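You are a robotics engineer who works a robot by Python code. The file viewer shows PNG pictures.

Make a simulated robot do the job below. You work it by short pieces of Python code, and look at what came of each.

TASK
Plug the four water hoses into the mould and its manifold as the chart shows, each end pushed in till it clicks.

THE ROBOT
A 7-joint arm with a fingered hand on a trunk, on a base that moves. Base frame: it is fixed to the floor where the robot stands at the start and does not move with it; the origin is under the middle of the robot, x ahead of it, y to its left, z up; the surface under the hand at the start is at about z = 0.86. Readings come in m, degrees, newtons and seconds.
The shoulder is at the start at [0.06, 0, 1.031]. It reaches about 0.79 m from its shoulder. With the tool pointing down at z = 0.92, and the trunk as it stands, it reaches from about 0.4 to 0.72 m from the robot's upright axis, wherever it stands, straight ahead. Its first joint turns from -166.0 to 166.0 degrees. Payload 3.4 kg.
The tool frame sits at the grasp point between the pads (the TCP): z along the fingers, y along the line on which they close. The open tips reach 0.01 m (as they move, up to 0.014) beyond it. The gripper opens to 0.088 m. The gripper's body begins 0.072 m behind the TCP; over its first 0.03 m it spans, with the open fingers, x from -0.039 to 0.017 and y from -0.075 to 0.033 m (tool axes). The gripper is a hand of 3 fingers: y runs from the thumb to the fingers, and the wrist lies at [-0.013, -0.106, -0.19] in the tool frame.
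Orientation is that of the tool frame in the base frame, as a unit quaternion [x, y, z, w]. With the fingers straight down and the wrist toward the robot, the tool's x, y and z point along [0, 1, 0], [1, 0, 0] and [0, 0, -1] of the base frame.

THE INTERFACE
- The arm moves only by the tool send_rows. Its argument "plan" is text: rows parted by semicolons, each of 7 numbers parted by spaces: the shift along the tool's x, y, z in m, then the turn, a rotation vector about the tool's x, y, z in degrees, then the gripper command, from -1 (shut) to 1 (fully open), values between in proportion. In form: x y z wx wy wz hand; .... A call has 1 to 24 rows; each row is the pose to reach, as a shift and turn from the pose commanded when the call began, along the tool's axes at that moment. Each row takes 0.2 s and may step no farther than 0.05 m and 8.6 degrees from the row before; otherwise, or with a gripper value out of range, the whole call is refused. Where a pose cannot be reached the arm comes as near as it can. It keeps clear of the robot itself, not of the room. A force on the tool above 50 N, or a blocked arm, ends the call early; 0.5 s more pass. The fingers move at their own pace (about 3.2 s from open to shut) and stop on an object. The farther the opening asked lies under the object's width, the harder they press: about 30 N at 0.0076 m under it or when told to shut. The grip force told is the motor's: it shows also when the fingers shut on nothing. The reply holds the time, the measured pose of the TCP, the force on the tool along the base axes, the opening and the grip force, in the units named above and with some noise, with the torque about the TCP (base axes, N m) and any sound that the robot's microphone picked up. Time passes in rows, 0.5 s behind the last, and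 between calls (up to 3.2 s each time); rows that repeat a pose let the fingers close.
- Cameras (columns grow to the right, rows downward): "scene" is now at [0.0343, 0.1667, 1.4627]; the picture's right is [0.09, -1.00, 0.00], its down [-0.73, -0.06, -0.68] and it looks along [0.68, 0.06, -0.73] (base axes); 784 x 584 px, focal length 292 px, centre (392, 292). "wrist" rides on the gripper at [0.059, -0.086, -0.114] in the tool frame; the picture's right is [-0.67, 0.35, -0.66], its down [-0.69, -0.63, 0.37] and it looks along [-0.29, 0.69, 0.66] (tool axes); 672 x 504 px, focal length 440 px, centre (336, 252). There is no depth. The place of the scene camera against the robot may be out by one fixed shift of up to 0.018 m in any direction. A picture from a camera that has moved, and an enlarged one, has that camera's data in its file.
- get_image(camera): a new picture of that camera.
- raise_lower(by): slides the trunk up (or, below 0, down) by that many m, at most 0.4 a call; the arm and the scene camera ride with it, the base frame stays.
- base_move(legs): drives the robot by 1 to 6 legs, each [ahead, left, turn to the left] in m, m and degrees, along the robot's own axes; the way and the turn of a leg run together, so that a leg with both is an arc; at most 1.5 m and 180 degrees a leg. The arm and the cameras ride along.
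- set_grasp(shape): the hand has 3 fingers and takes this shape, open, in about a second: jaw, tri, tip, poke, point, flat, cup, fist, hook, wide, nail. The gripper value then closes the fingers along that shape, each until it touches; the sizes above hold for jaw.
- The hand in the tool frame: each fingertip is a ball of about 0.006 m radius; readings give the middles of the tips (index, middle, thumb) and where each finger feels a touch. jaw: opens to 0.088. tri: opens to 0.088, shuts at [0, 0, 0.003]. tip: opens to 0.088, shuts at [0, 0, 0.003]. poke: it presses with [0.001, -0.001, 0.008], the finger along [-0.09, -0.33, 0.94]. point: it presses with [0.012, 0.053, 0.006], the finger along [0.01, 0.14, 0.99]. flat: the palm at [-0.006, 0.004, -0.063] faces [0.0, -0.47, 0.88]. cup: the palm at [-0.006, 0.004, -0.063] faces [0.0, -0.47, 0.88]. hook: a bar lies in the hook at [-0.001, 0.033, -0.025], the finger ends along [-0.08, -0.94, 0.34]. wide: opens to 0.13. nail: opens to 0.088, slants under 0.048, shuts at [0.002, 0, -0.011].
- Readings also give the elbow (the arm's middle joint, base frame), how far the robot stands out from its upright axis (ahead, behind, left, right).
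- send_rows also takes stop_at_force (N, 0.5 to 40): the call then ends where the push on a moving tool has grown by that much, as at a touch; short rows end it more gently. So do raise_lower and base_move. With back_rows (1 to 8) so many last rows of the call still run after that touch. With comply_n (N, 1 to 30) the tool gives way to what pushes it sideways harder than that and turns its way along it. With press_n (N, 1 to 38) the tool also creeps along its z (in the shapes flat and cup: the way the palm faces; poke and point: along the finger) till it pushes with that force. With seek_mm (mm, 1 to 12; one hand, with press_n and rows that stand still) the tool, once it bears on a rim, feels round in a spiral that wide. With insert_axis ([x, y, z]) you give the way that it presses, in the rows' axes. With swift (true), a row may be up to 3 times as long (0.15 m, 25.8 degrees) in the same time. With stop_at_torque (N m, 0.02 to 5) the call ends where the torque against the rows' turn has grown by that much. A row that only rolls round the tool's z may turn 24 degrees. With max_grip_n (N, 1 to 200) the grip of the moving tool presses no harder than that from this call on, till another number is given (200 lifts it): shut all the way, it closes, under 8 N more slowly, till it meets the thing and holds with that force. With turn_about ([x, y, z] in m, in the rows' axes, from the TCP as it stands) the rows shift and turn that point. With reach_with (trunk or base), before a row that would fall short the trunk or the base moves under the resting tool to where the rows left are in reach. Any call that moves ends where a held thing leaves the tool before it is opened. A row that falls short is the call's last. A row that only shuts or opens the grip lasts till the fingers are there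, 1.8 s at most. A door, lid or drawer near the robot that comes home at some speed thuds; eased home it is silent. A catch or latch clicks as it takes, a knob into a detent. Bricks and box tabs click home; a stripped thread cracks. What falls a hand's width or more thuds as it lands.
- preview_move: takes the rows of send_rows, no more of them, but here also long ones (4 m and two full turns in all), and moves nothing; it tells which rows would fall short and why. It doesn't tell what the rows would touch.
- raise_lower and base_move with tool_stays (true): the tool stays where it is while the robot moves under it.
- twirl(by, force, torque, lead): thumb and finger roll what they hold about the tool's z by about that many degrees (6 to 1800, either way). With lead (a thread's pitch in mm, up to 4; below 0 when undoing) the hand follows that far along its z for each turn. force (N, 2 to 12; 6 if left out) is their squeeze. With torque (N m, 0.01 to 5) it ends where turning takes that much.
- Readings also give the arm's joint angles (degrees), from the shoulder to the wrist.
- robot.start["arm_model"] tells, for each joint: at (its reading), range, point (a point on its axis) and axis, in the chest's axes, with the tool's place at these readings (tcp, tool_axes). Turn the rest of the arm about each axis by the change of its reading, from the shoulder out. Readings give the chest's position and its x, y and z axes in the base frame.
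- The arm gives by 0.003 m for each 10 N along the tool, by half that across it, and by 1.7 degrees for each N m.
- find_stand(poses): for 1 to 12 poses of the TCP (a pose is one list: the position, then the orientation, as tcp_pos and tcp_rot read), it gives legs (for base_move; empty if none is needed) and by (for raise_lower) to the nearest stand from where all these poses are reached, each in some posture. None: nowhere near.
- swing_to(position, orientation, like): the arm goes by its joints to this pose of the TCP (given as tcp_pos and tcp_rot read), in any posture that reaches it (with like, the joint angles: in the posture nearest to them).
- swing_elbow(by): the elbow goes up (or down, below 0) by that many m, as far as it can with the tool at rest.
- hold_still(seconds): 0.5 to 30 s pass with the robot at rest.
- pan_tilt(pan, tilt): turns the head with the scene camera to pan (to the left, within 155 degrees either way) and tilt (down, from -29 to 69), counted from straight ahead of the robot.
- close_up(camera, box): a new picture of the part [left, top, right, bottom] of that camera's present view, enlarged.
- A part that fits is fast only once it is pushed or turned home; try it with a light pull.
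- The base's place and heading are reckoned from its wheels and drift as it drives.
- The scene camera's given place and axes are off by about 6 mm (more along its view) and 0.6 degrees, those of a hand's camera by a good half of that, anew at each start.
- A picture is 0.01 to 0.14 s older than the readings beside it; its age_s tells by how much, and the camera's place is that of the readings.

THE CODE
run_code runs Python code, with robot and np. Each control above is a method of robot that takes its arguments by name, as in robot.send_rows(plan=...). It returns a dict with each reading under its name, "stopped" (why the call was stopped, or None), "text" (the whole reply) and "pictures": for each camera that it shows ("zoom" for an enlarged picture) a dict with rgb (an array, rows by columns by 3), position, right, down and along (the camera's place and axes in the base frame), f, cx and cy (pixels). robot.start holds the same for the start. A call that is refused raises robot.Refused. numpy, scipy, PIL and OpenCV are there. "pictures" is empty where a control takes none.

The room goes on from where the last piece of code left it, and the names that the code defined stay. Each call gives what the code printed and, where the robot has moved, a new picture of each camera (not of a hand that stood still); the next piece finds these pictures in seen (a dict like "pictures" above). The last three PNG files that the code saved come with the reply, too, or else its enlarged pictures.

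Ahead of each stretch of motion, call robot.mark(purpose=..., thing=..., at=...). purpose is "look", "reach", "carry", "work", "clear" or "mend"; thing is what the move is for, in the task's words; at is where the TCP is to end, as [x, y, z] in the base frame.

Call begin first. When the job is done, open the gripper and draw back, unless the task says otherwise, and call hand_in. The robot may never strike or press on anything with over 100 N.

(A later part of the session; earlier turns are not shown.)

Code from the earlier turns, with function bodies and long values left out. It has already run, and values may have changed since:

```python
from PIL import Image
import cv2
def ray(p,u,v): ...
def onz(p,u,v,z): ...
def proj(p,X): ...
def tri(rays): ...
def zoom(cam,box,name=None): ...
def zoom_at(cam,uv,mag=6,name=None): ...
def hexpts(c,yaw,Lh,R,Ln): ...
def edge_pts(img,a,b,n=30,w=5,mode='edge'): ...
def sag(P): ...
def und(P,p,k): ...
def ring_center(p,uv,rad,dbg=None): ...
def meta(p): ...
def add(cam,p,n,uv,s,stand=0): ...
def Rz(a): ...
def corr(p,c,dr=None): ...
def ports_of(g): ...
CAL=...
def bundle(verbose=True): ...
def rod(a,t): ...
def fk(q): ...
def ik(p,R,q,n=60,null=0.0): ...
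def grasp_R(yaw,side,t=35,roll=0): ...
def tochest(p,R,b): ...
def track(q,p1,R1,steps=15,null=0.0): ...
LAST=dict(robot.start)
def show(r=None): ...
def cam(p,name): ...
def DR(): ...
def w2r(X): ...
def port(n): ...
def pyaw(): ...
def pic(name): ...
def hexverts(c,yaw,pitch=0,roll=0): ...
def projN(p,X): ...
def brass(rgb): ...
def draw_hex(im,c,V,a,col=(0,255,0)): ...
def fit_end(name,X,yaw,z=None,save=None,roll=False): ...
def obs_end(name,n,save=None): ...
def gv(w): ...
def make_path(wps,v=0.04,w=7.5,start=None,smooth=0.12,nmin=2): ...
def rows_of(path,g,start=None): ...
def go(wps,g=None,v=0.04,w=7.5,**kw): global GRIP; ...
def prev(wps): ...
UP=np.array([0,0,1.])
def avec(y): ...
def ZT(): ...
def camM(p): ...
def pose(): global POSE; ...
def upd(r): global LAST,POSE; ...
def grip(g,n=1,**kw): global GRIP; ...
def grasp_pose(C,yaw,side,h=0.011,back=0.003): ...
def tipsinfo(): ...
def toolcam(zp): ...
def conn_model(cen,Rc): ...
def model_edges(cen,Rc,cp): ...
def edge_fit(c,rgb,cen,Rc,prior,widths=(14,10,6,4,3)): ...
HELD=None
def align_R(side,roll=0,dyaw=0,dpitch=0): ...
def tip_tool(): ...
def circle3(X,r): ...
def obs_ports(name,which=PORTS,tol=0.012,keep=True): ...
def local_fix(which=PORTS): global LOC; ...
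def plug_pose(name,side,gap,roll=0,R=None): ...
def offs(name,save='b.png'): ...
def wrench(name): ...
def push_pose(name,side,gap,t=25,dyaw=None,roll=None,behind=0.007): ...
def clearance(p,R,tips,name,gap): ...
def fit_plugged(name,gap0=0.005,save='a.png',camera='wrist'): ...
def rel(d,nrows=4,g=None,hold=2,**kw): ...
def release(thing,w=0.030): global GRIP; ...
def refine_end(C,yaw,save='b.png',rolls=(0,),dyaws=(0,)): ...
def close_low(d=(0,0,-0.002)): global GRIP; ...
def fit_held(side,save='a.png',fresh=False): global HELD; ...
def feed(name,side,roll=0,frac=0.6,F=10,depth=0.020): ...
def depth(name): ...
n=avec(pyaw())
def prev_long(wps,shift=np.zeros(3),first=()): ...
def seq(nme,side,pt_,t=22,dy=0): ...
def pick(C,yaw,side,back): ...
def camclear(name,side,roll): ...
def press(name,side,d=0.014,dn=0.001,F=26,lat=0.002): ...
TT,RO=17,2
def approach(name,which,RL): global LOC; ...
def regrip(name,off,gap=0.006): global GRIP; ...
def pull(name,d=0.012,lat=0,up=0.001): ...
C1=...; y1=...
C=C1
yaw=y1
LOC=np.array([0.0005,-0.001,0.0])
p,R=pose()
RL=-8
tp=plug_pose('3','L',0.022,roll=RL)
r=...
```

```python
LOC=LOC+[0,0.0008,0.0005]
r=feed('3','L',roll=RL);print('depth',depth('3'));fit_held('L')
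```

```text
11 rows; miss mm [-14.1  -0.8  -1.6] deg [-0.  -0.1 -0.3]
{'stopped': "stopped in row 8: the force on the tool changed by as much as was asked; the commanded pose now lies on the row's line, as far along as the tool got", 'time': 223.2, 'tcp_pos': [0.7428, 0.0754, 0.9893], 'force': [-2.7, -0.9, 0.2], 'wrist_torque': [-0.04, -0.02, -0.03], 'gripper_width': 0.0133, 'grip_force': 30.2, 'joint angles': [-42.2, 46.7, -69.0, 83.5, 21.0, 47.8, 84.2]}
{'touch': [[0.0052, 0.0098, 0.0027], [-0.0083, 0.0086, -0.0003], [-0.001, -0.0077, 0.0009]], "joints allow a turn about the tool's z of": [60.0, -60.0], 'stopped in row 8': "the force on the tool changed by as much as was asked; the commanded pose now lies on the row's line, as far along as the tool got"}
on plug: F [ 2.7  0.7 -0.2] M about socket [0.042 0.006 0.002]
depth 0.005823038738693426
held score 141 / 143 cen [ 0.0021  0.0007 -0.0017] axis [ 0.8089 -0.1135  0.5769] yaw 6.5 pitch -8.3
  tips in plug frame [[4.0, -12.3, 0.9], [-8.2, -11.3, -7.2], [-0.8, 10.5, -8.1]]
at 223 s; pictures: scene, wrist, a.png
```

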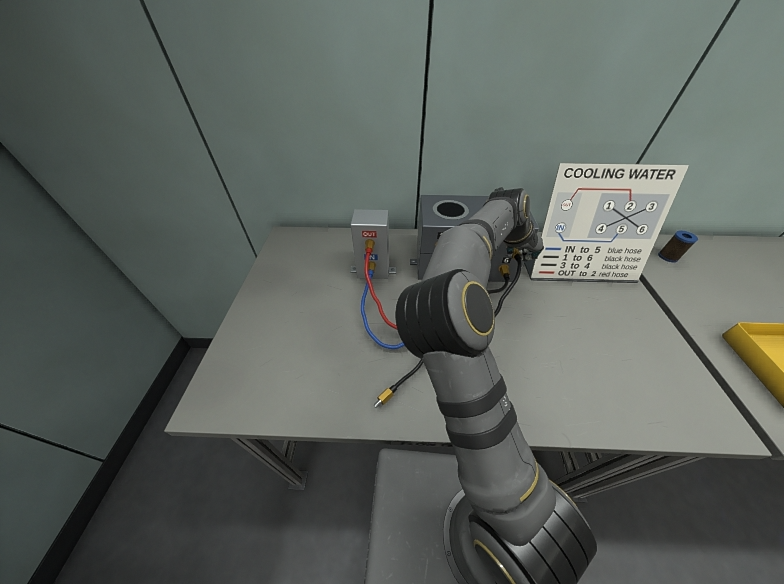

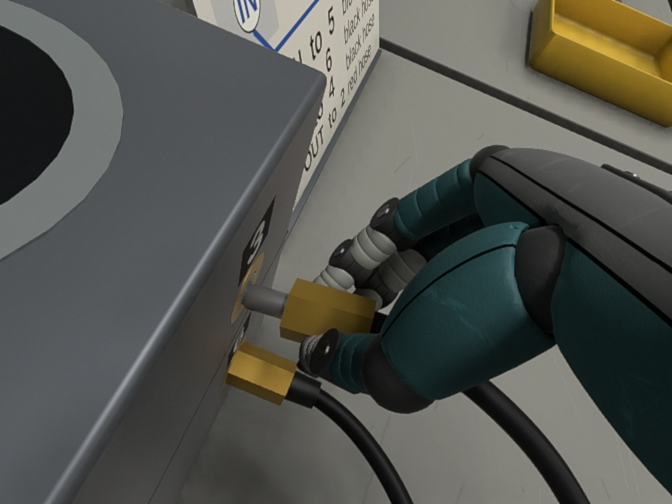

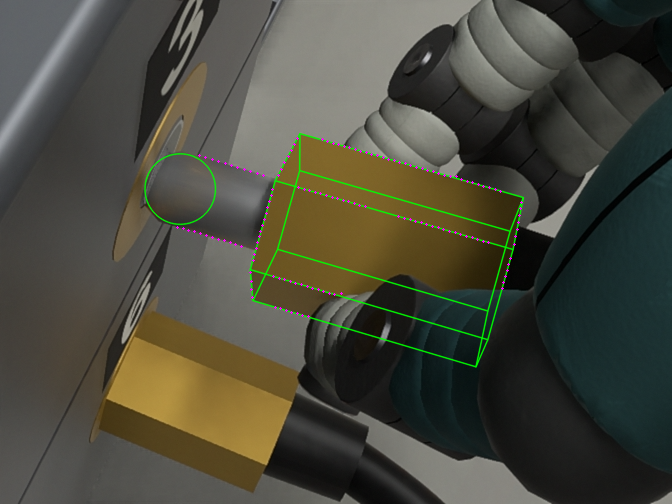

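```python
e=offs('3','c.png')
p,R=pose();tp=plug_pose('3','L',0.005,roll=RL)
robot.mark(purpose='mend',thing='line the black hose end up with port 3',at=tp[0].tolist())
r=go([(p-0.005*n,R),tp],v=0.004,w=3)
L0=LOC.copy();o=local_fix(['3'])
if not o: LOC=L0
fit_held('L');e=offs('3')
p,R=pose();zs=zoom_at('scene',(518,252),6);im=zs['rgb'].copy();V,a=conn_model(*HELD);draw_hex(im,cam(zs,'scene'),V@R.T+p,R@a)
Image.fromarray(np.hstack([cv2.resize(k[212:372,312:472],None,fx=4,fy=4,interpolation=cv2.INTER_CUBIC) for k in (im,zs['rgb'])])).save('d.png')
```

```text
tip - port (in, left, up) mm [ 2.5  1.5 -4.8] axis [ 0.9879  0.056  -0.1447]
7 rows; miss mm [-1.   0.6 -0.3] deg [-0.1 -0.   0. ]
{'stopped': None, 'time': 225.2, 'tcp_pos': [0.7365, 0.0766, 0.9902], 'force': [0.3, 0.4, -1.2], 'wrist_torque': [0.0, 0.02, 0.0], 'gripper_width': 0.0135, 'grip_force': 21.4, 'joint angles': [-50.4, 45.8, -73.8, 93.8, 21.8, 37.3, 90.4]}
{'touch': [[0.0071, 0.0101, 0.0033], [-0.0079, 0.0075, -0.0016], [0.0017, -0.0086, 0.0004]], "joints allow a turn about the tool's z of": [110.0, -360.0]}
local [] [0. 0. 0.] res []
held score 132 / 135 cen [ 0.0044  0.0004 -0.0012] axis [ 0.8047 -0.1158  0.5823] yaw 3.5 pitch -0.3
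  tips in plug frame [[3.3, -12.4, 1.2], [-10.8, -11.6, -8.3], [-0.2, 10.9, -8.5]]
tip - port (in, left, up) mm [-3.7  0.7  0.5] axis [ 1.      0.0035 -0.0059]
at 225 s; pictures: scene, wrist, a.png, b.png, d.png
```

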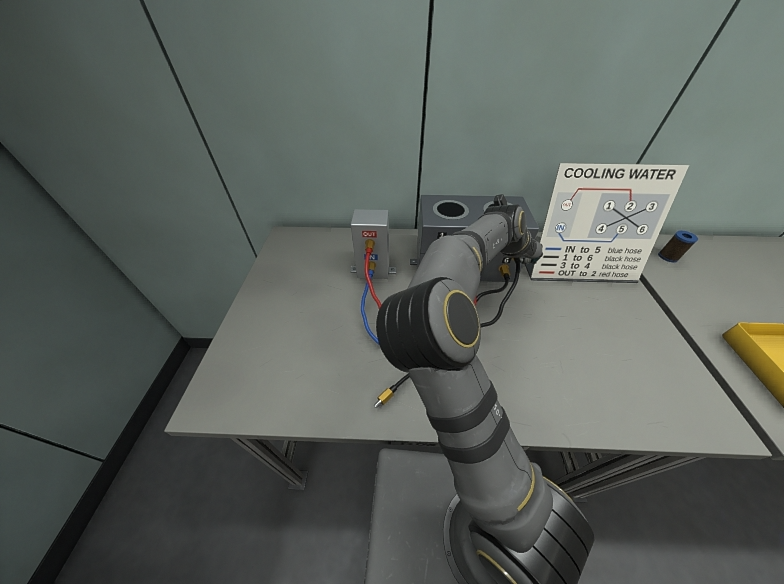

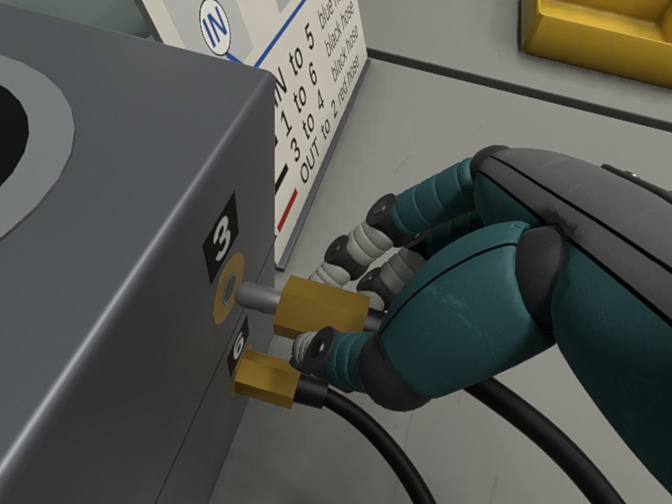

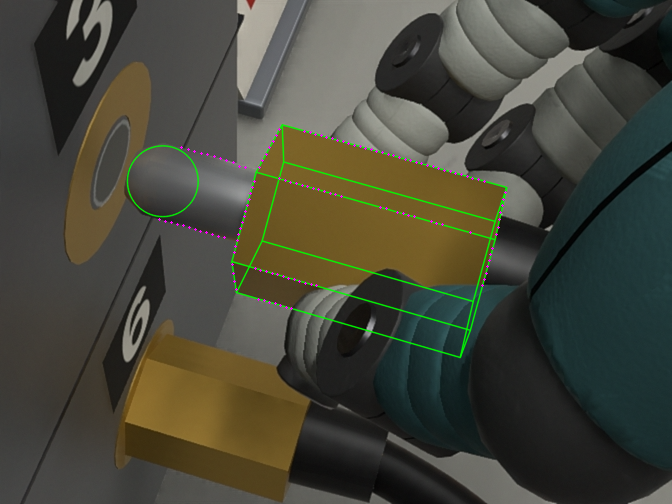

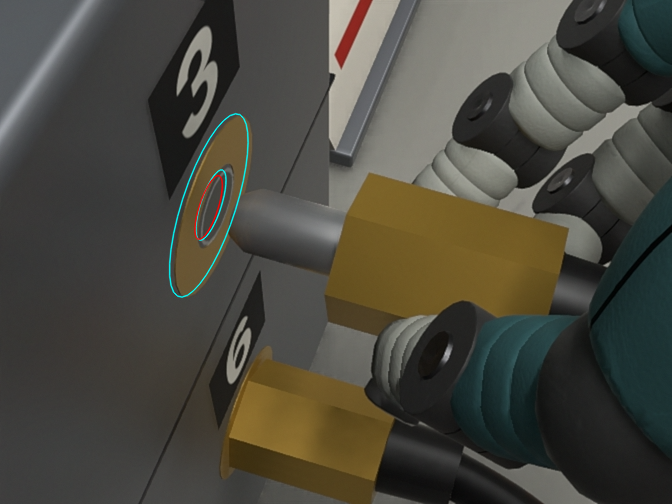

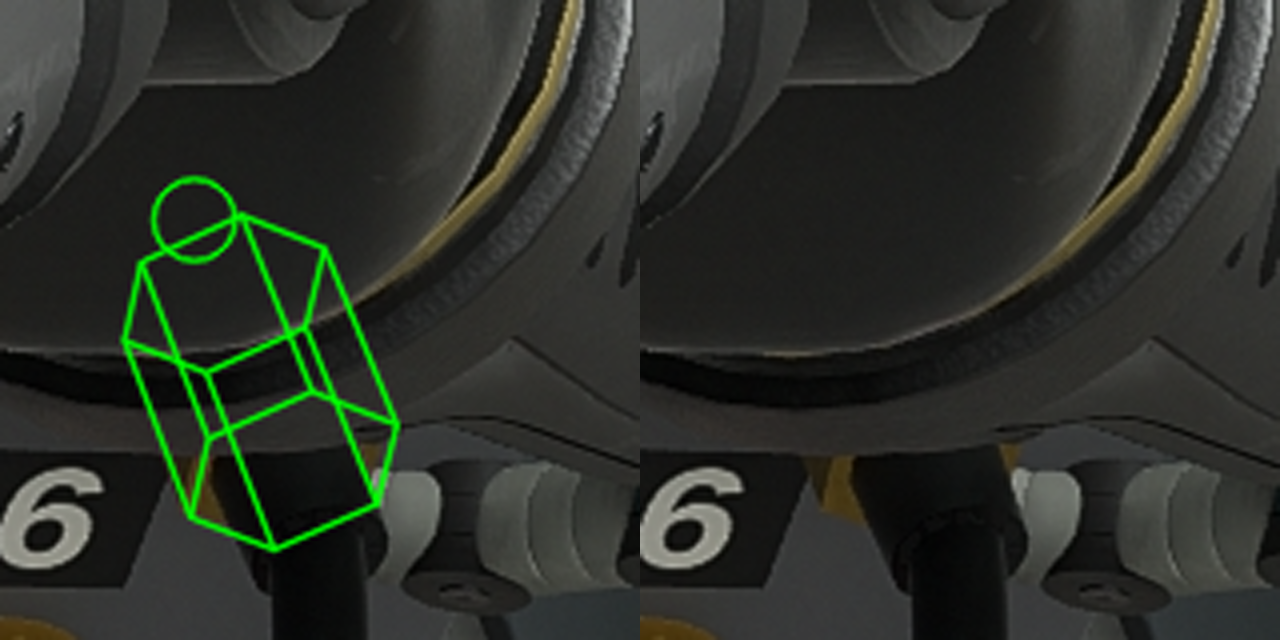

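```python
LOC=LOC+[0,0.0002,0.0006]
r=feed('3','L',roll=RL,frac=0.0);print('depth',depth('3'));fit_held('L');e=offs('3')
```

```text
10 rows; miss mm [-7.2 -1.3 -0.2] deg [ 0.1 -0.  -0. ]
{'stopped': "stopped in row 10: the force on the tool changed by as much as was asked; the commanded pose now lies on the row's line, as far along as the tool got", 'time': 227.7, 'tcp_pos': [0.7536, 0.076, 0.9904], 'force': [-4.5, 0.1, -1.3], 'wrist_torque': [-0.01, -0.05, 0.03], 'gripper_width': 0.013, 'grip_force': 29.7, 'joint angles': [-46.5, 47.8, -71.5, 88.8, 22.6, 39.1, 90.7]}
{'touch': [[0.0041, 0.0094, 0.0038], [-0.0078, 0.0079, 0.0], [0.0001, -0.0089, 0.001]], "joints allow a turn about the tool's z of": [90.0, -270.0], 'stopped in row 10': "the force on the tool changed by as much as was asked; the commanded pose now lies on the row's line, as far along as the tool got"}
on plug: F [ 4.5 -0.4  1.3] M about socket [ 0.012  0.076 -0.021]
depth 0.012691240564153751
held score 115 / 121 cen [ 0.0023  0.0008 -0.0018] axis [ 0.7742 -0.1101  0.6234] yaw 3.6 pitch -3.2
  tips in plug frame [[2.7, -12.1, 0.2], [-8.6, -11.0, -7.5], [1.0, 10.2, -7.3]]
tip - port (in, left, up) mm [10.6 -0.9 -2.5] axis [ 0.9984  0.0049 -0.0564]
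at 228 s; pictures: scene, wrist, a.png, b.png
```

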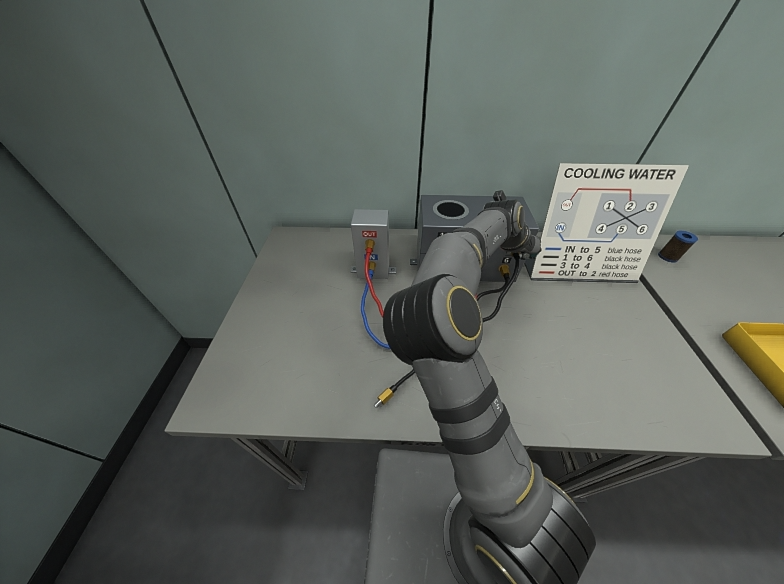

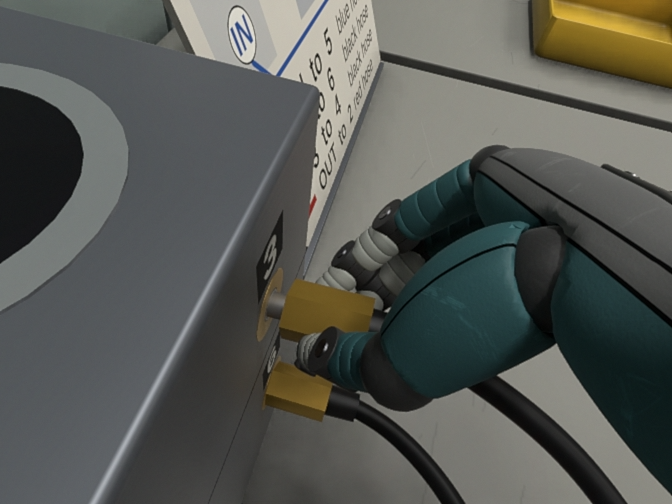

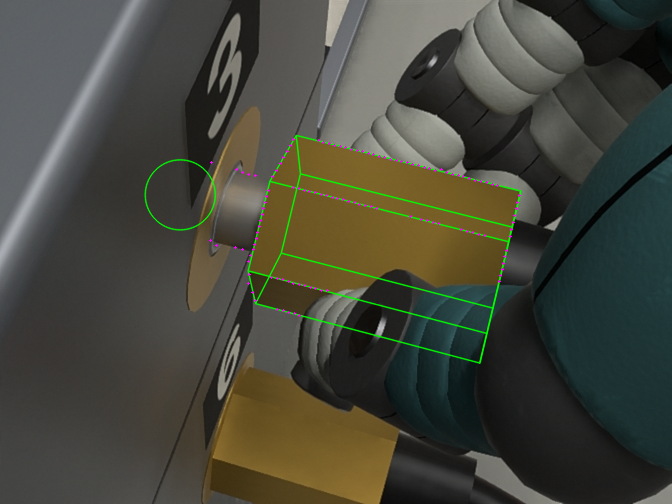

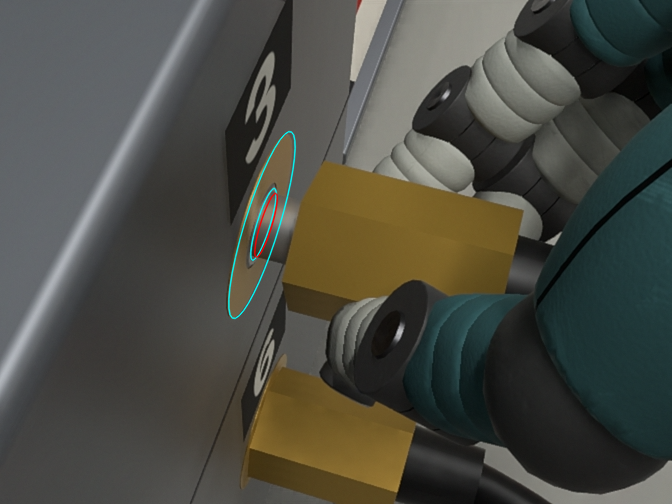

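```python
r=press('3','L',d=0.014,lat=0.003,dn=0.0025)
z=zoom_at('wrist',(310,320),3,'a.png')
```

```text
6 rows; miss mm [-5.2 -1.8  2.3] deg [-0.2  0.2 -0.5]
{'stopped': None, 'time': 229.2, 'tcp_pos': [0.7612, 0.0773, 0.9886], 'force': [-16.9, -3.3, -0.4], 'wrist_torque': [-0.02, -0.06, -0.04], 'gripper_width': 0.0133, 'grip_force': 30.1, 'joint angles': [-44.5, 49.6, -70.4, 85.3, 23.0, 40.9, 91.8]}
{'touch': [[0.0031, 0.0112, 0.0029], [-0.0081, 0.0087, 0.0005], [-0.0015, -0.0084, 0.0013]], "joints allow a turn about the tool's z of": [70.0, -220.0], 'heard': 'snap'}
on plug: F [17.1  2.3  0.4] M about socket [ 0.029  0.031 -0.03 ]
[[0.0039, 0.0135, 0.0033], [-0.0094, 0.0107, 0.002], [-0.0022, -0.0114, 0.0007]]
at 229 s; pictures: scene, wrist, a.png
```

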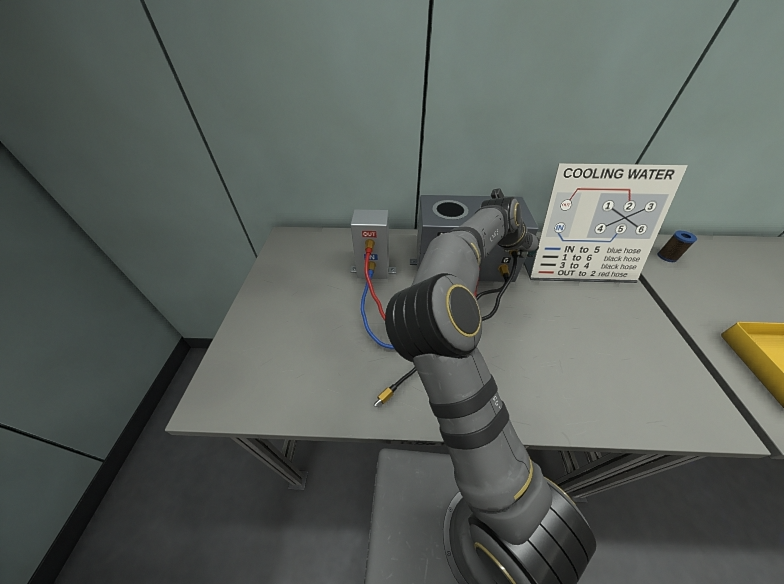

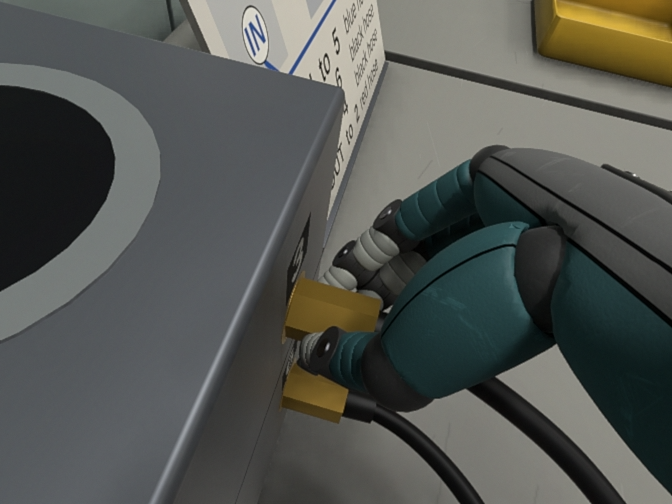

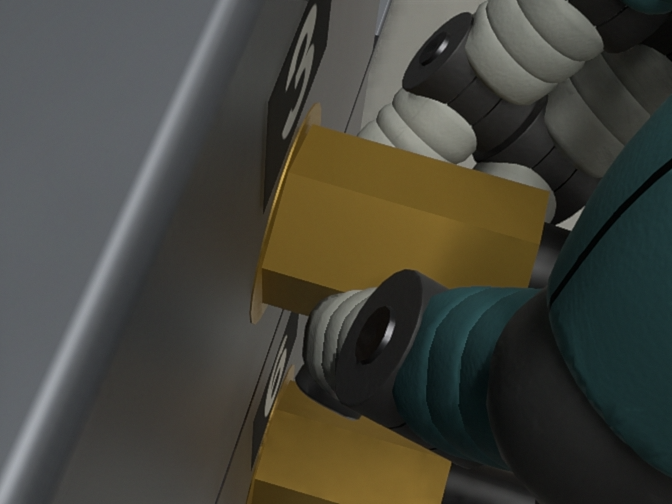

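```python
r=pull('3',0.0105,-0.002,0.002);z=zoom_at('wrist',(310,320),3,'a.png')
if r['force'][0]>1.0:
    release('black hose end in port 3')
    z=zoom_at('wrist',(250,330),2.2,'b.png')
    c=cam(pic('scene'),'scene');C,yaw,*_=fit_end('scene',onz(c,385,396,0.871),140,roll=True,save='c.png')
    pg,Rg=grasp_pose(C,yaw,'L',h=0.009,back=0.005);print('wrist',pg+Rg@[-0.013,-0.106,-0.19])
    first=[(np.array([0.60,0.15,1.04]),grasp_R(65,'L',17,-12))]
    Ri=grasp_R(pyaw()-10,'L',22,-4)
    W=[(pg+UP*0.07,Rg),(pg,Rg),(pg+UP*0.05,Rg),(np.array([0.55,0.36,1.0]),grasp_R(65,'L',17,-8)),(port('1')-0.06*n,Ri),(port('1')-0.01*n,Ri)]
    b0=np.array(LAST['chest position'])
    for sh in ([-0.04,0.17,0],[-0.025,0.21,0]):
        sh=np.array(sh);prev_long(W,sh,first);b=[*(b0+sh)[:2],0,1.03];q=np.array(LAST['joint angles'])
        for tp in [(first[0][0]+sh,first[0][1])]+W:
            q,e,ps=track(q,*tochest(*tp,b),steps=8);print('  ->',q.round(0),round(e,4),np.linalg.norm(ps[5]-ps[1]).round(3))
```

```text
{'stopped': None, 'time': 230.5, 'tcp_pos': [0.7573, 0.0776, 0.9884], 'force': [0.0, -1.7, -2.8], 'wrist_torque': [-0.04, -0.05, 0.04], 'gripper_width': 0.0132, 'grip_force': 30.0, 'joint angles': [-45.7, 48.5, -70.9, 87.5, 22.8, 39.4, 91.2]}
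{'mean force': [-0.63, -2.37, -2.33], 'touch': [[0.0035, 0.0105, 0.0029], [-0.0084, 0.0071, -0.0005], [0.0009, -0.0084, 0.001]], "joints allow a turn about the tool's z of": [90.0, -230.0]}
on plug: F [0.8 2.3 2.3] M about socket [ 0.054  0.092 -0.089]
at 231 s; pictures: scene, wrist, a.png
```

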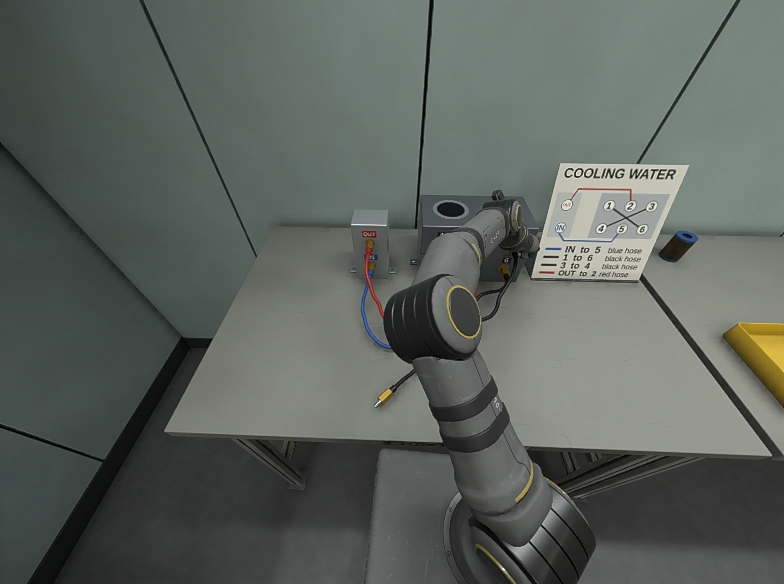

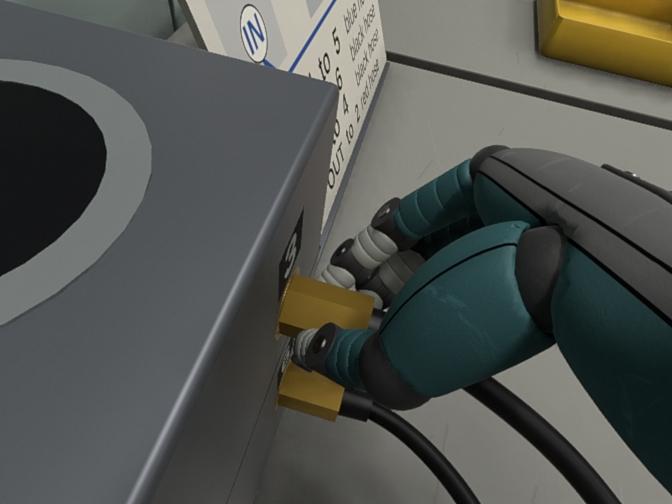

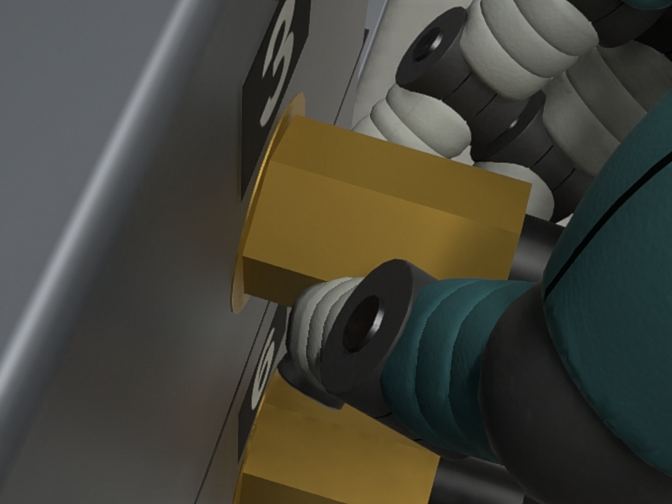

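```python
r=rel(Rz(pyaw())@[-0.003,-0.001,-0.0005],nrows=2);z=zoom_at('wrist',(310,320),3,'a.png')
if r['force'][0]>1.0:
    release('black hose end in port 3')
    z=zoom_at('wrist',(250,330),2.2,'b.png')
    c=cam(pic('scene'),'scene');C,yaw,*_=fit_end('scene',onz(c,385,396,0.871),140,roll=True,save='c.png')
    pg,Rg=grasp_pose(C,yaw,'L',h=0.009,back=0.005);print('wrist',pg+Rg@[-0.013,-0.106,-0.19])
    first=[(np.array([0.60,0.15,1.04]),grasp_R(65,'L',17,-12))]
    Ri=grasp_R(pyaw()-10,'L',22,-4)
    W=[(pg+UP*0.07,Rg),(pg,Rg),(pg+UP*0.05,Rg),(np.array([0.55,0.36,1.0]),grasp_R(65,'L',17,-8)),(port('1')-0.06*n,Ri),(port('1')-0.01*n,Ri)]
    b0=np.array(LAST['chest position'])
    for sh in ([-0.04,0.17,0],[-0.025,0.21,0]):
        sh=np.array(sh);prev_long(W,sh,first);b=[*(b0+sh)[:2],0,1.03];q=np.array(LAST['joint angles'])
        for tp in [(first[0][0]+sh,first[0][1])]+W:
            q,e,ps=track(q,*tochest(*tp,b),steps=8);print('  ->',q.round(0),round(e,4),np.linalg.norm(ps[5]-ps[1]).round(3))
```

```text
{'stopped': None, 'time': 231.4, 'tcp_pos': [0.7561, 0.078, 0.9891], 'force': [4.0, -0.1, -2.3], 'wrist_torque': [-0.05, -0.05, 0.08], 'gripper_width': 0.0129, 'grip_force': 29.9, 'joint angles': [-46.1, 48.1, -71.1, 88.1, 22.7, 39.0, 91.0]}
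{'mean force': [4.33, -0.29, -1.83], 'touch': [[0.0049, 0.0098, 0.003], [-0.0078, 0.0087, -0.0002], [0.0021, -0.0081, 0.0006]], "joints allow a turn about the tool's z of": [90.0, -360.0]}
{'stopped': None, 'time': 235.0, 'tcp_pos': [0.7304, 0.0748, 1.0209], 'force': [0.4, -0.9, 0.2], 'wrist_torque': [0.02, 0.0, -0.04], 'gripper_width': 0.0309, 'grip_force': 0.1, 'joint angles': [-52.1, 42.4, -76.8, 92.8, 19.5, 40.2, 89.3]}
{"joints allow a turn about the tool's z of": [100.0, -360.0]}
scene end [0.4076 0.3605 0.8707] yaw 140.4 roll 1 grow -0.5 rms 0.53 px (0.34 mm/px)
wrist [0.3929 0.2282 1.0448]
every row is in reach

  -> [-111.   10. -126.  112.   23.   47.    7.] 0.0001 0.377
  -> [-119.    8. -147.  138.   51.   68. -101.] 0.0001 0.274
  -> [-120.   -7. -146.  141.   51.   52. -110.] 0.0 0.261
  -> [-119.    4. -146.  139.   51.   64. -104.] 0.0001 0.268
  -> [-105.   23. -117.  124.   42.   39.   -3.] 0.0001 0.33
  -> [-46.  66. -88.  77.  41.  63.  79.] 0.0001 0.491
  -> [-32.  70. -85.  55.  42.  70.  85.] 0.0 0.539
every row is in reach

  -> [-111.   10. -126.  112.   23.   47.    7.] 0.0001 0.377
  -> [-110.    6. -147.  136.   46.   72. -106.] 0.0001 0.281
  -> [-111.   -9. -146.  139.   44.   56. -112.] 0.0 0.269
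  -> [-110.    2. -146.  137.   45.   68. -108.] 0.0001 0.276
  -> [-102.   24. -123.  126.   46.   42.  -14.] 0.0001 0.322
  -> [-44.  64. -89.  82.  43.  59.  72.] 0.0001 0.477
  -> [-32.  68. -85.  62.  44.  66.  79.] 0.0 0.525
at 235 s; pictures: scene, wrist, a.png, b.png, c.png
```

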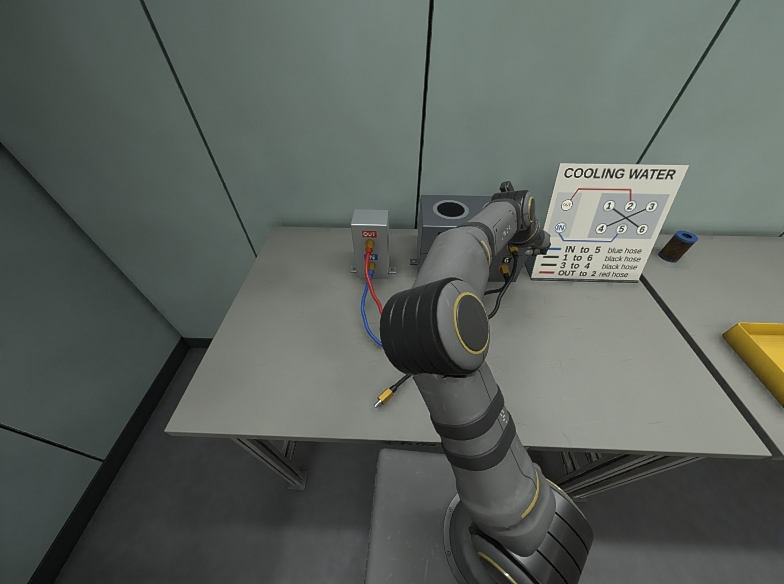

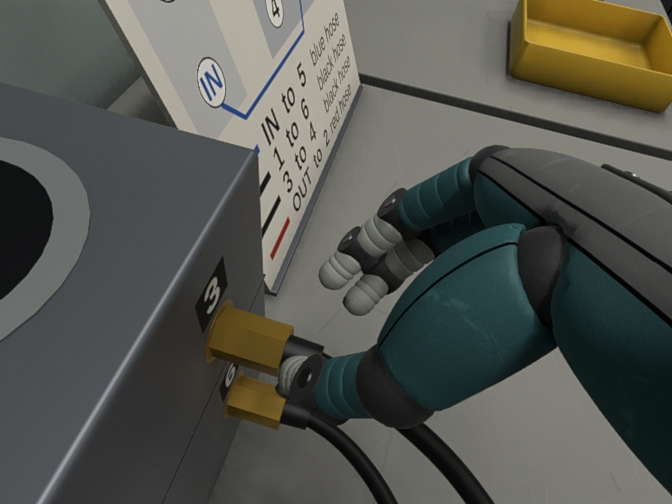

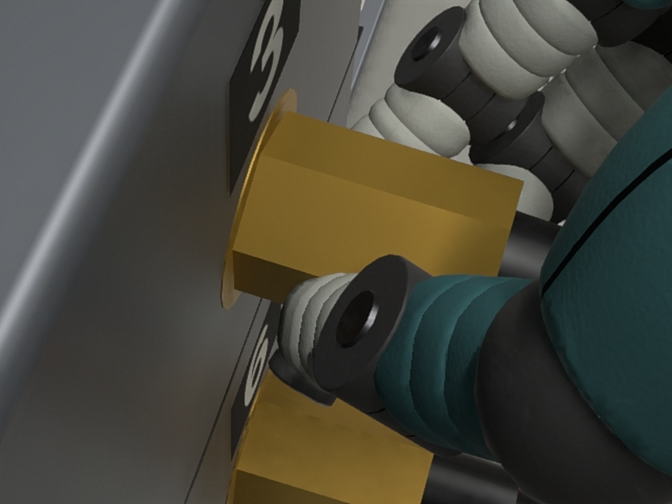

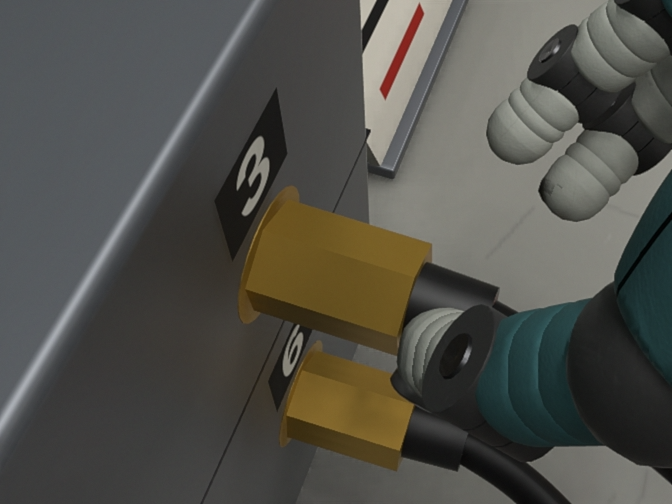

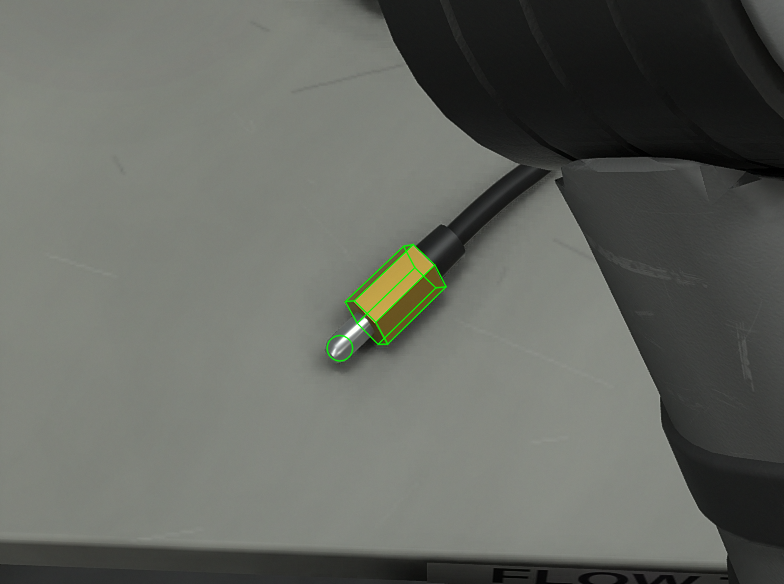

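```python
robot.mark(purpose='reach',thing='free end of the black hose from port 6',at=pg.tolist())
r=go([(np.array([0.59,0.14,1.04]),grasp_R(65,'L',17,-12))],v=0.03,w=7.5)
r=upd(robot.base_move(legs=[[-0.03,0.19,0]]));STAND=4;show();print(r['robot x, y, heading'],r['chest position'])
obs_ports('scene',['1']);obs_ports('wrist',['1'])
C,yaw,*_=fit_end('scene',C,140,roll=True,save='c.png')
pg,Rg=grasp_pose(C,yaw,'L',h=0.009,back=0.005)
W=[(pg+[0.04,-0.015,0.11],grasp_R(yaw-15,'L',TT,-3)),(pg+UP*0.04-0.01*avec(yaw),Rg)]
prev(W+[(pg,Rg)]);
```

```text
12 rows; miss mm [-0.5 -0.9  1. ] deg [ 0.2  0.2 -0.2]
{'stopped': None, 'time': 238.0, 'tcp_pos': [0.5908, 0.1397, 1.0409], 'force': [0.3, -1.3, 0.1], 'wrist_torque': [0.01, -0.03, -0.02], 'gripper_width': 0.0309, 'grip_force': 0.0, 'joint angles': [-109.1, 11.9, -127.9, 113.4, 25.9, 48.6, 2.7]}
{"joints allow a turn about the tool's z of": [110.0, -150.0]}
{'stopped': None, 'time': 239.9, 'tcp_pos': [0.5579, 0.335, 1.0408], 'force': [0.1, 0.2, 0.2], 'wrist_torque': [0.0, -0.03, 0.0], 'gripper_width': 0.0309, 'grip_force': 0.2, 'joint angles': [-109.1, 11.9, -127.9, 113.5, 26.0, 48.6, 2.7]}
[0.11, 0.3753, 0.2] [0.108, 0.3717, 1.0306]
scene 1 err 10.0 mm res 5.57 size 0.73 0.69 False
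wrist 1 err 6.8 mm res 0.36 size 0.99 1.02 True
scene end [0.4085 0.3646 0.8707] yaw 140.4 roll 0 grow -0.1 rms 0.70 px (0.35 mm/px)
14 every row is in reach
fingertips at the last pose, as now bent (base frame): [[0.421, 0.381, 0.871], [0.432, 0.371, 0.866], [0.398, 0.345, 0.869]]
at 240 s; pictures: scene, wrist, c.png
```

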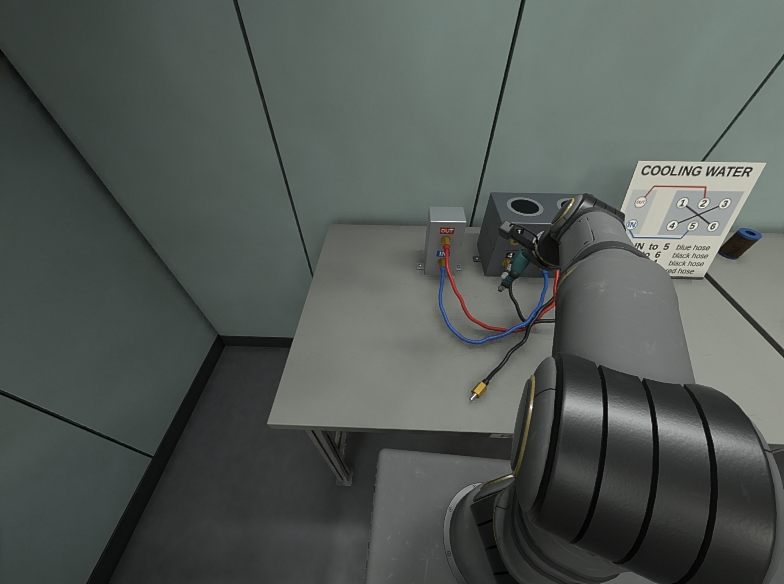

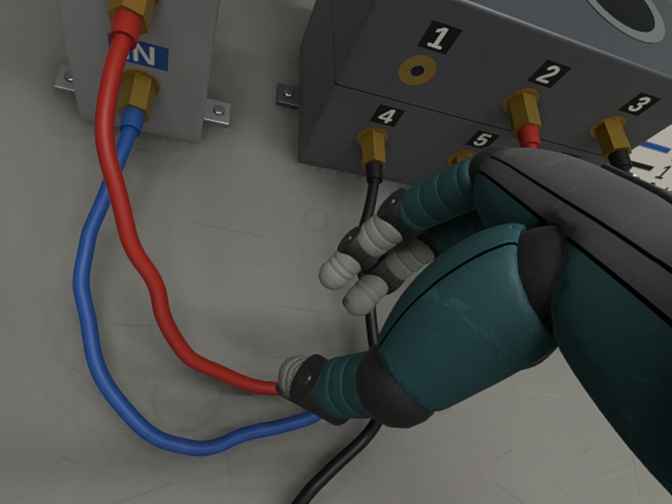

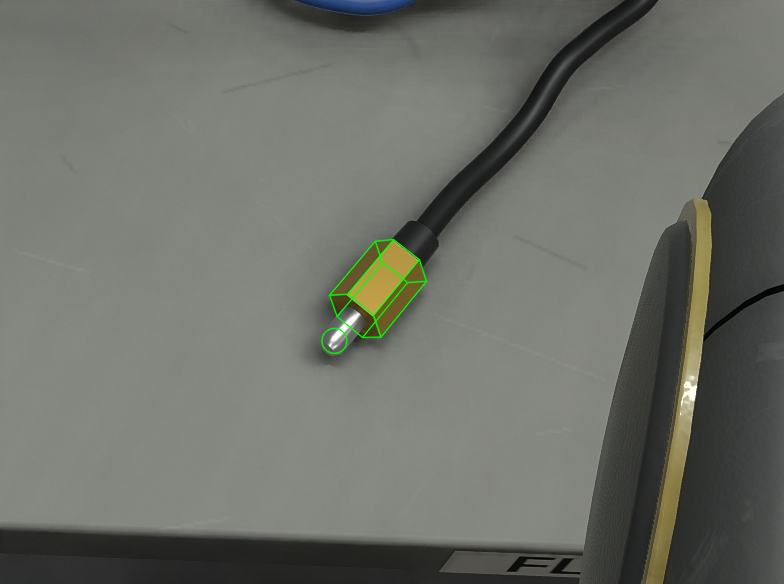

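```python
s=bundle(False);print(CAL['dr'][4])
r=go(W,v=0.03,w=7.5)
obs_ports('scene',['1']);s=bundle(False);print(CAL['dr'][4],port('1'),pyaw())
C1,y1,sc=refine_end(C,yaw,dyaws=(-4,0,4))
```

```text
[-0.0086 -0.0024 -0.0058]
13 rows; miss mm [-0.1  1.   1. ] deg [-0.2  0.1  0.1]
{'stopped': None, 'time': 243.0, 'tcp_pos': [0.4196, 0.3546, 0.9121], 'force': [0.4, 0.3, 0.5], 'wrist_torque': [0.0, 0.03, 0.01], 'gripper_width': 0.0309, 'grip_force': 0.0, 'joint angles': [-91.0, -1.4, -123.0, 136.3, 45.6, 62.8, -105.4]}
{"joints allow a turn about the tool's z of": [30.0, -160.0]}
scene 1 err 2.6 mm res 0.28 size 1.00 1.01 True
[-0.0067 -0.0018 -0.0048] [0.7639 0.2621 0.9908] 3.371132718718315
refined [0.409  0.3679 0.8709] shift mm [0.5 3.3 0.2] ypr [140.5   0.2   0.3] score 137 145
at 243 s; pictures: scene, wrist, b.png
```

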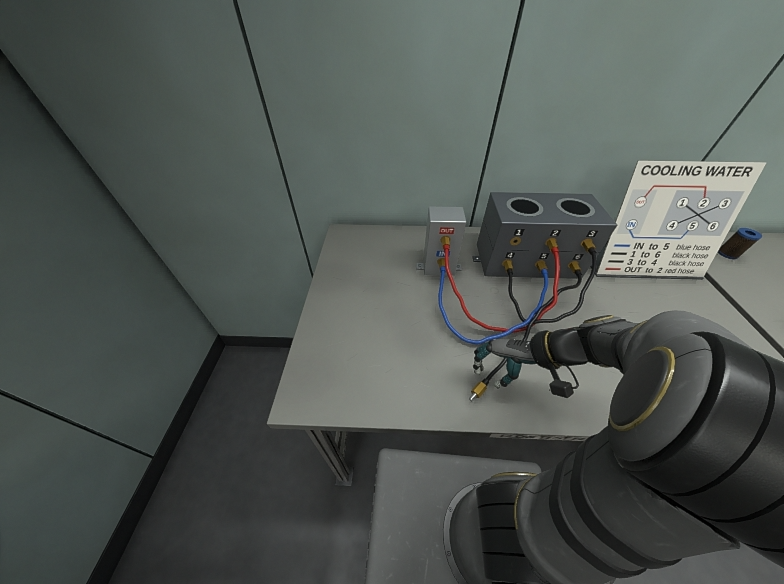

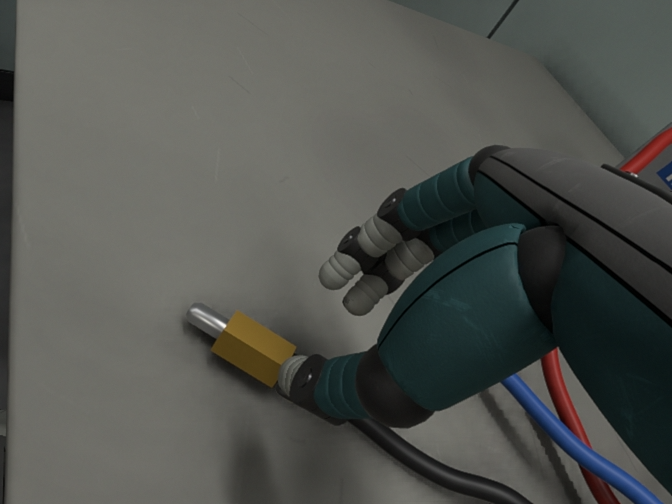

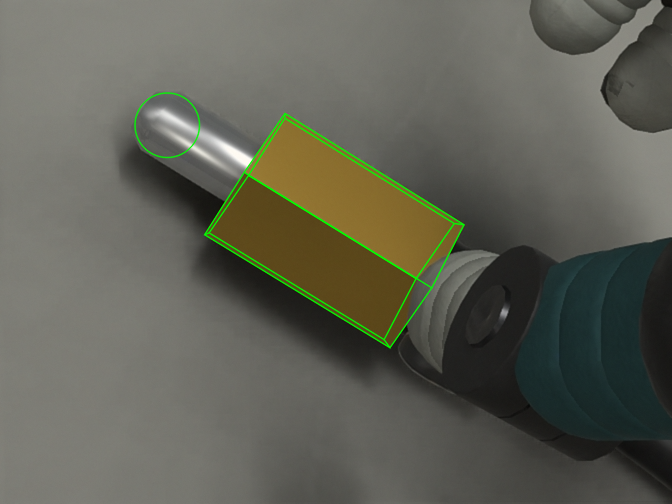

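```python
C=C1;yaw=y1;pick(C,yaw,'L',0.0055)
```

```text
12 rows; miss mm [-0.1 -2.3  5.5] deg [ 0.3  0.1 -0. ]
{'stopped': "stopped in row 12: the force on the tool changed by as much as was asked; the commanded pose now lies on the row's line, as far along as the tool got", 'time': 246.0, 'tcp_pos': [0.412, 0.3605, 0.8718], 'force': [1.0, 0.2, 2.4], 'wrist_torque': [0.01, -0.08, 0.02], 'gripper_width': 0.0313, 'grip_force': 0.0, 'joint angles': [-91.7, -12.3, -122.7, 139.5, 41.2, 51.4, -106.6]}
{'touch': [None, [-0.013, 0.019, 0.0102], None], "joints allow a turn about the tool's z of": [10.0, -170.0], 'stopped in row 12': "the force on the tool changed by as much as was asked; the commanded pose now lies on the row's line, as far along as the tool got"}
[0.413  0.3619 0.8719]
tip heights [np.float64(0.0109), np.float64(0.0072), np.float64(0.0087)] touch heights [None, np.float64(-0.0009), None]
{'stopped': None, 'time': 248.9, 'tcp_pos': [0.4119, 0.3607, 0.8727], 'force': [1.1, 0.6, 4.1], 'wrist_torque': [0.03, -0.01, -0.02], 'gripper_width': 0.0124, 'grip_force': 30.4, 'joint angles': [-92.0, -12.9, -122.8, 139.3, 40.8, 51.0, -106.2]}
{'mean force': [0.77, 0.92, 5.15], 'touch': [[0.0058, 0.0094, 0.0042], [-0.0082, 0.007, 0.0024], [0.0014, -0.0097, 0.0015]], "joints allow a turn about the tool's z of": [10.0, -170.0]}
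[[0.0055, 0.0114, 0.0036], [-0.0083, 0.0087, 0.0023], [0.0008, -0.0124, 0.0011]] [0.4141 0.3623 0.8707]
tip heights [np.float64(0.0093), np.float64(0.0063), np.float64(0.0094)] touch heights [np.float64(0.0087), np.float64(0.0062), np.float64(0.0093)]
held score 153 / 160 cen [ 0.0077 -0.0012  0.    ] axis [ 0.896  -0.0369  0.4424] yaw 142.1 pitch -9.0
  tips in plug frame [[-0.8, -13.2, -0.3], [-13.7, -11.6, -6.0], [-5.3, 9.8, -7.2]]
at 249 s; pictures: scene, wrist, b.png, a.png
```

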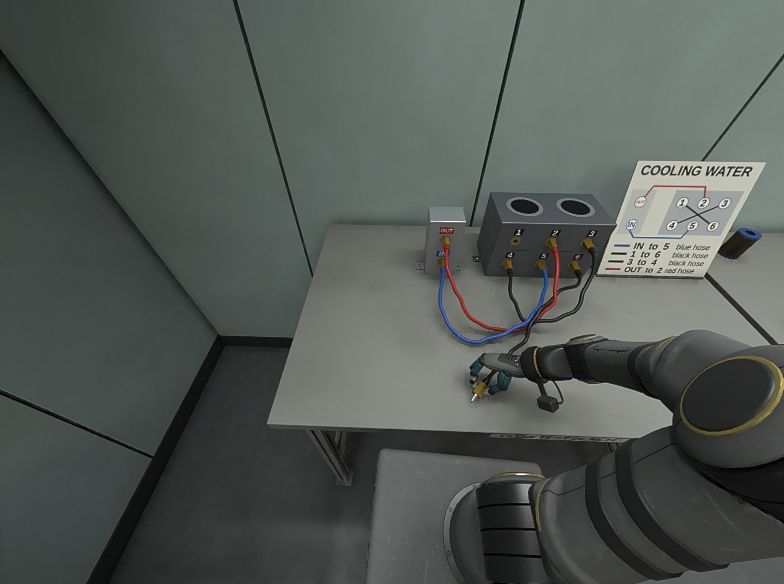

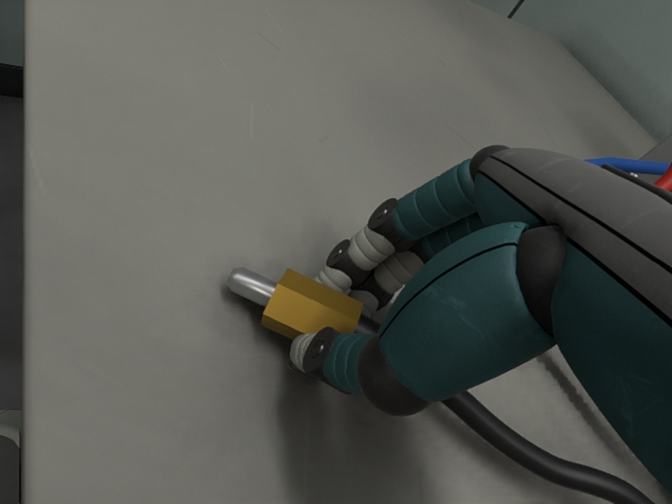

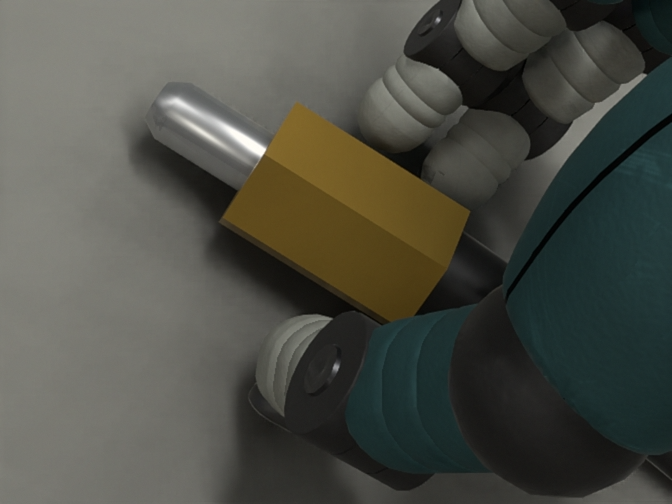

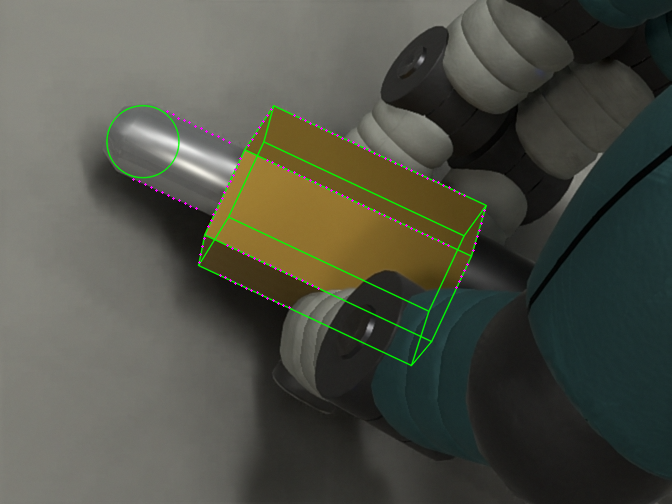

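```python
LOC=np.zeros(3);p,R=pose();RL=-2;tp=plug_pose('1','L',0.022,roll=RL)
W=[(p+[0.012,0.003,0.05],grasp_R(yaw-6,'L',TT+2,RO)),(np.array([0.51,0.365,0.985]),grasp_R(92,'L',24,-8)),(np.array([0.62,0.33,1.0]),grasp_R(45,'L',26,-8)),tp]
rr=prev(W)
if 'every row' in rr['text']:
    robot.mark(purpose='carry',thing='black hose end to port 1',at=tp[0].tolist())
    r=go(W,v=0.022,w=7);print(r['fingertips'])
    local_fix(['1']);fit_held('L',fresh=True);e=offs('1')
```

```text
22 every row is in reach
fingertips at the last pose, as now bent (base frame): [[0.71, 0.247, 0.987], [0.697, 0.249, 0.982], [0.704, 0.271, 0.988]]
24 rows; miss mm [-3.3  1.7 -0.3] deg [-0.5 -0.4 -0.2]
{'stopped': None, 'time': 254.3, 'tcp_pos': [0.7024, 0.2595, 0.9867], 'force': [-0.2, 0.7, -0.2], 'wrist_torque': [0.02, -0.02, -0.05], 'gripper_width': 0.0114, 'grip_force': 21.4, 'joint angles': [-50.0, 70.7, -94.8, 90.1, 57.2, 53.4, 60.8]}
{'touch': [[0.0047, 0.0091, 0.0022], [-0.0083, 0.0046, -0.0007], [0.0011, -0.01, 0.0007]], "joints allow a turn about the tool's z of": [80.0, -30.0]}
[[0.0053, 0.0113, 0.0033], [-0.009, 0.0069, 0.0016], [0.0012, -0.0129, 0.0015]]
local ['1'] [-0.4 -1.   0.5] res [-0.1  0.1]
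held score 150 / 151 cen [ 0.0074 -0.001   0.0008] axis [0.8341 0.0147 0.5514] yaw 0.4 pitch -6.9
  tips in plug frame [[-0.2, -12.8, 0.6], [-13.1, -10.7, -6.8], [-5.0, 10.0, -7.5]]
tip - port (in, left, up) mm [-24.9   1.2  -5.1] axis [ 0.9914 -0.0512 -0.1207]
at 254 s; pictures: scene, wrist, a.png, b.png
```

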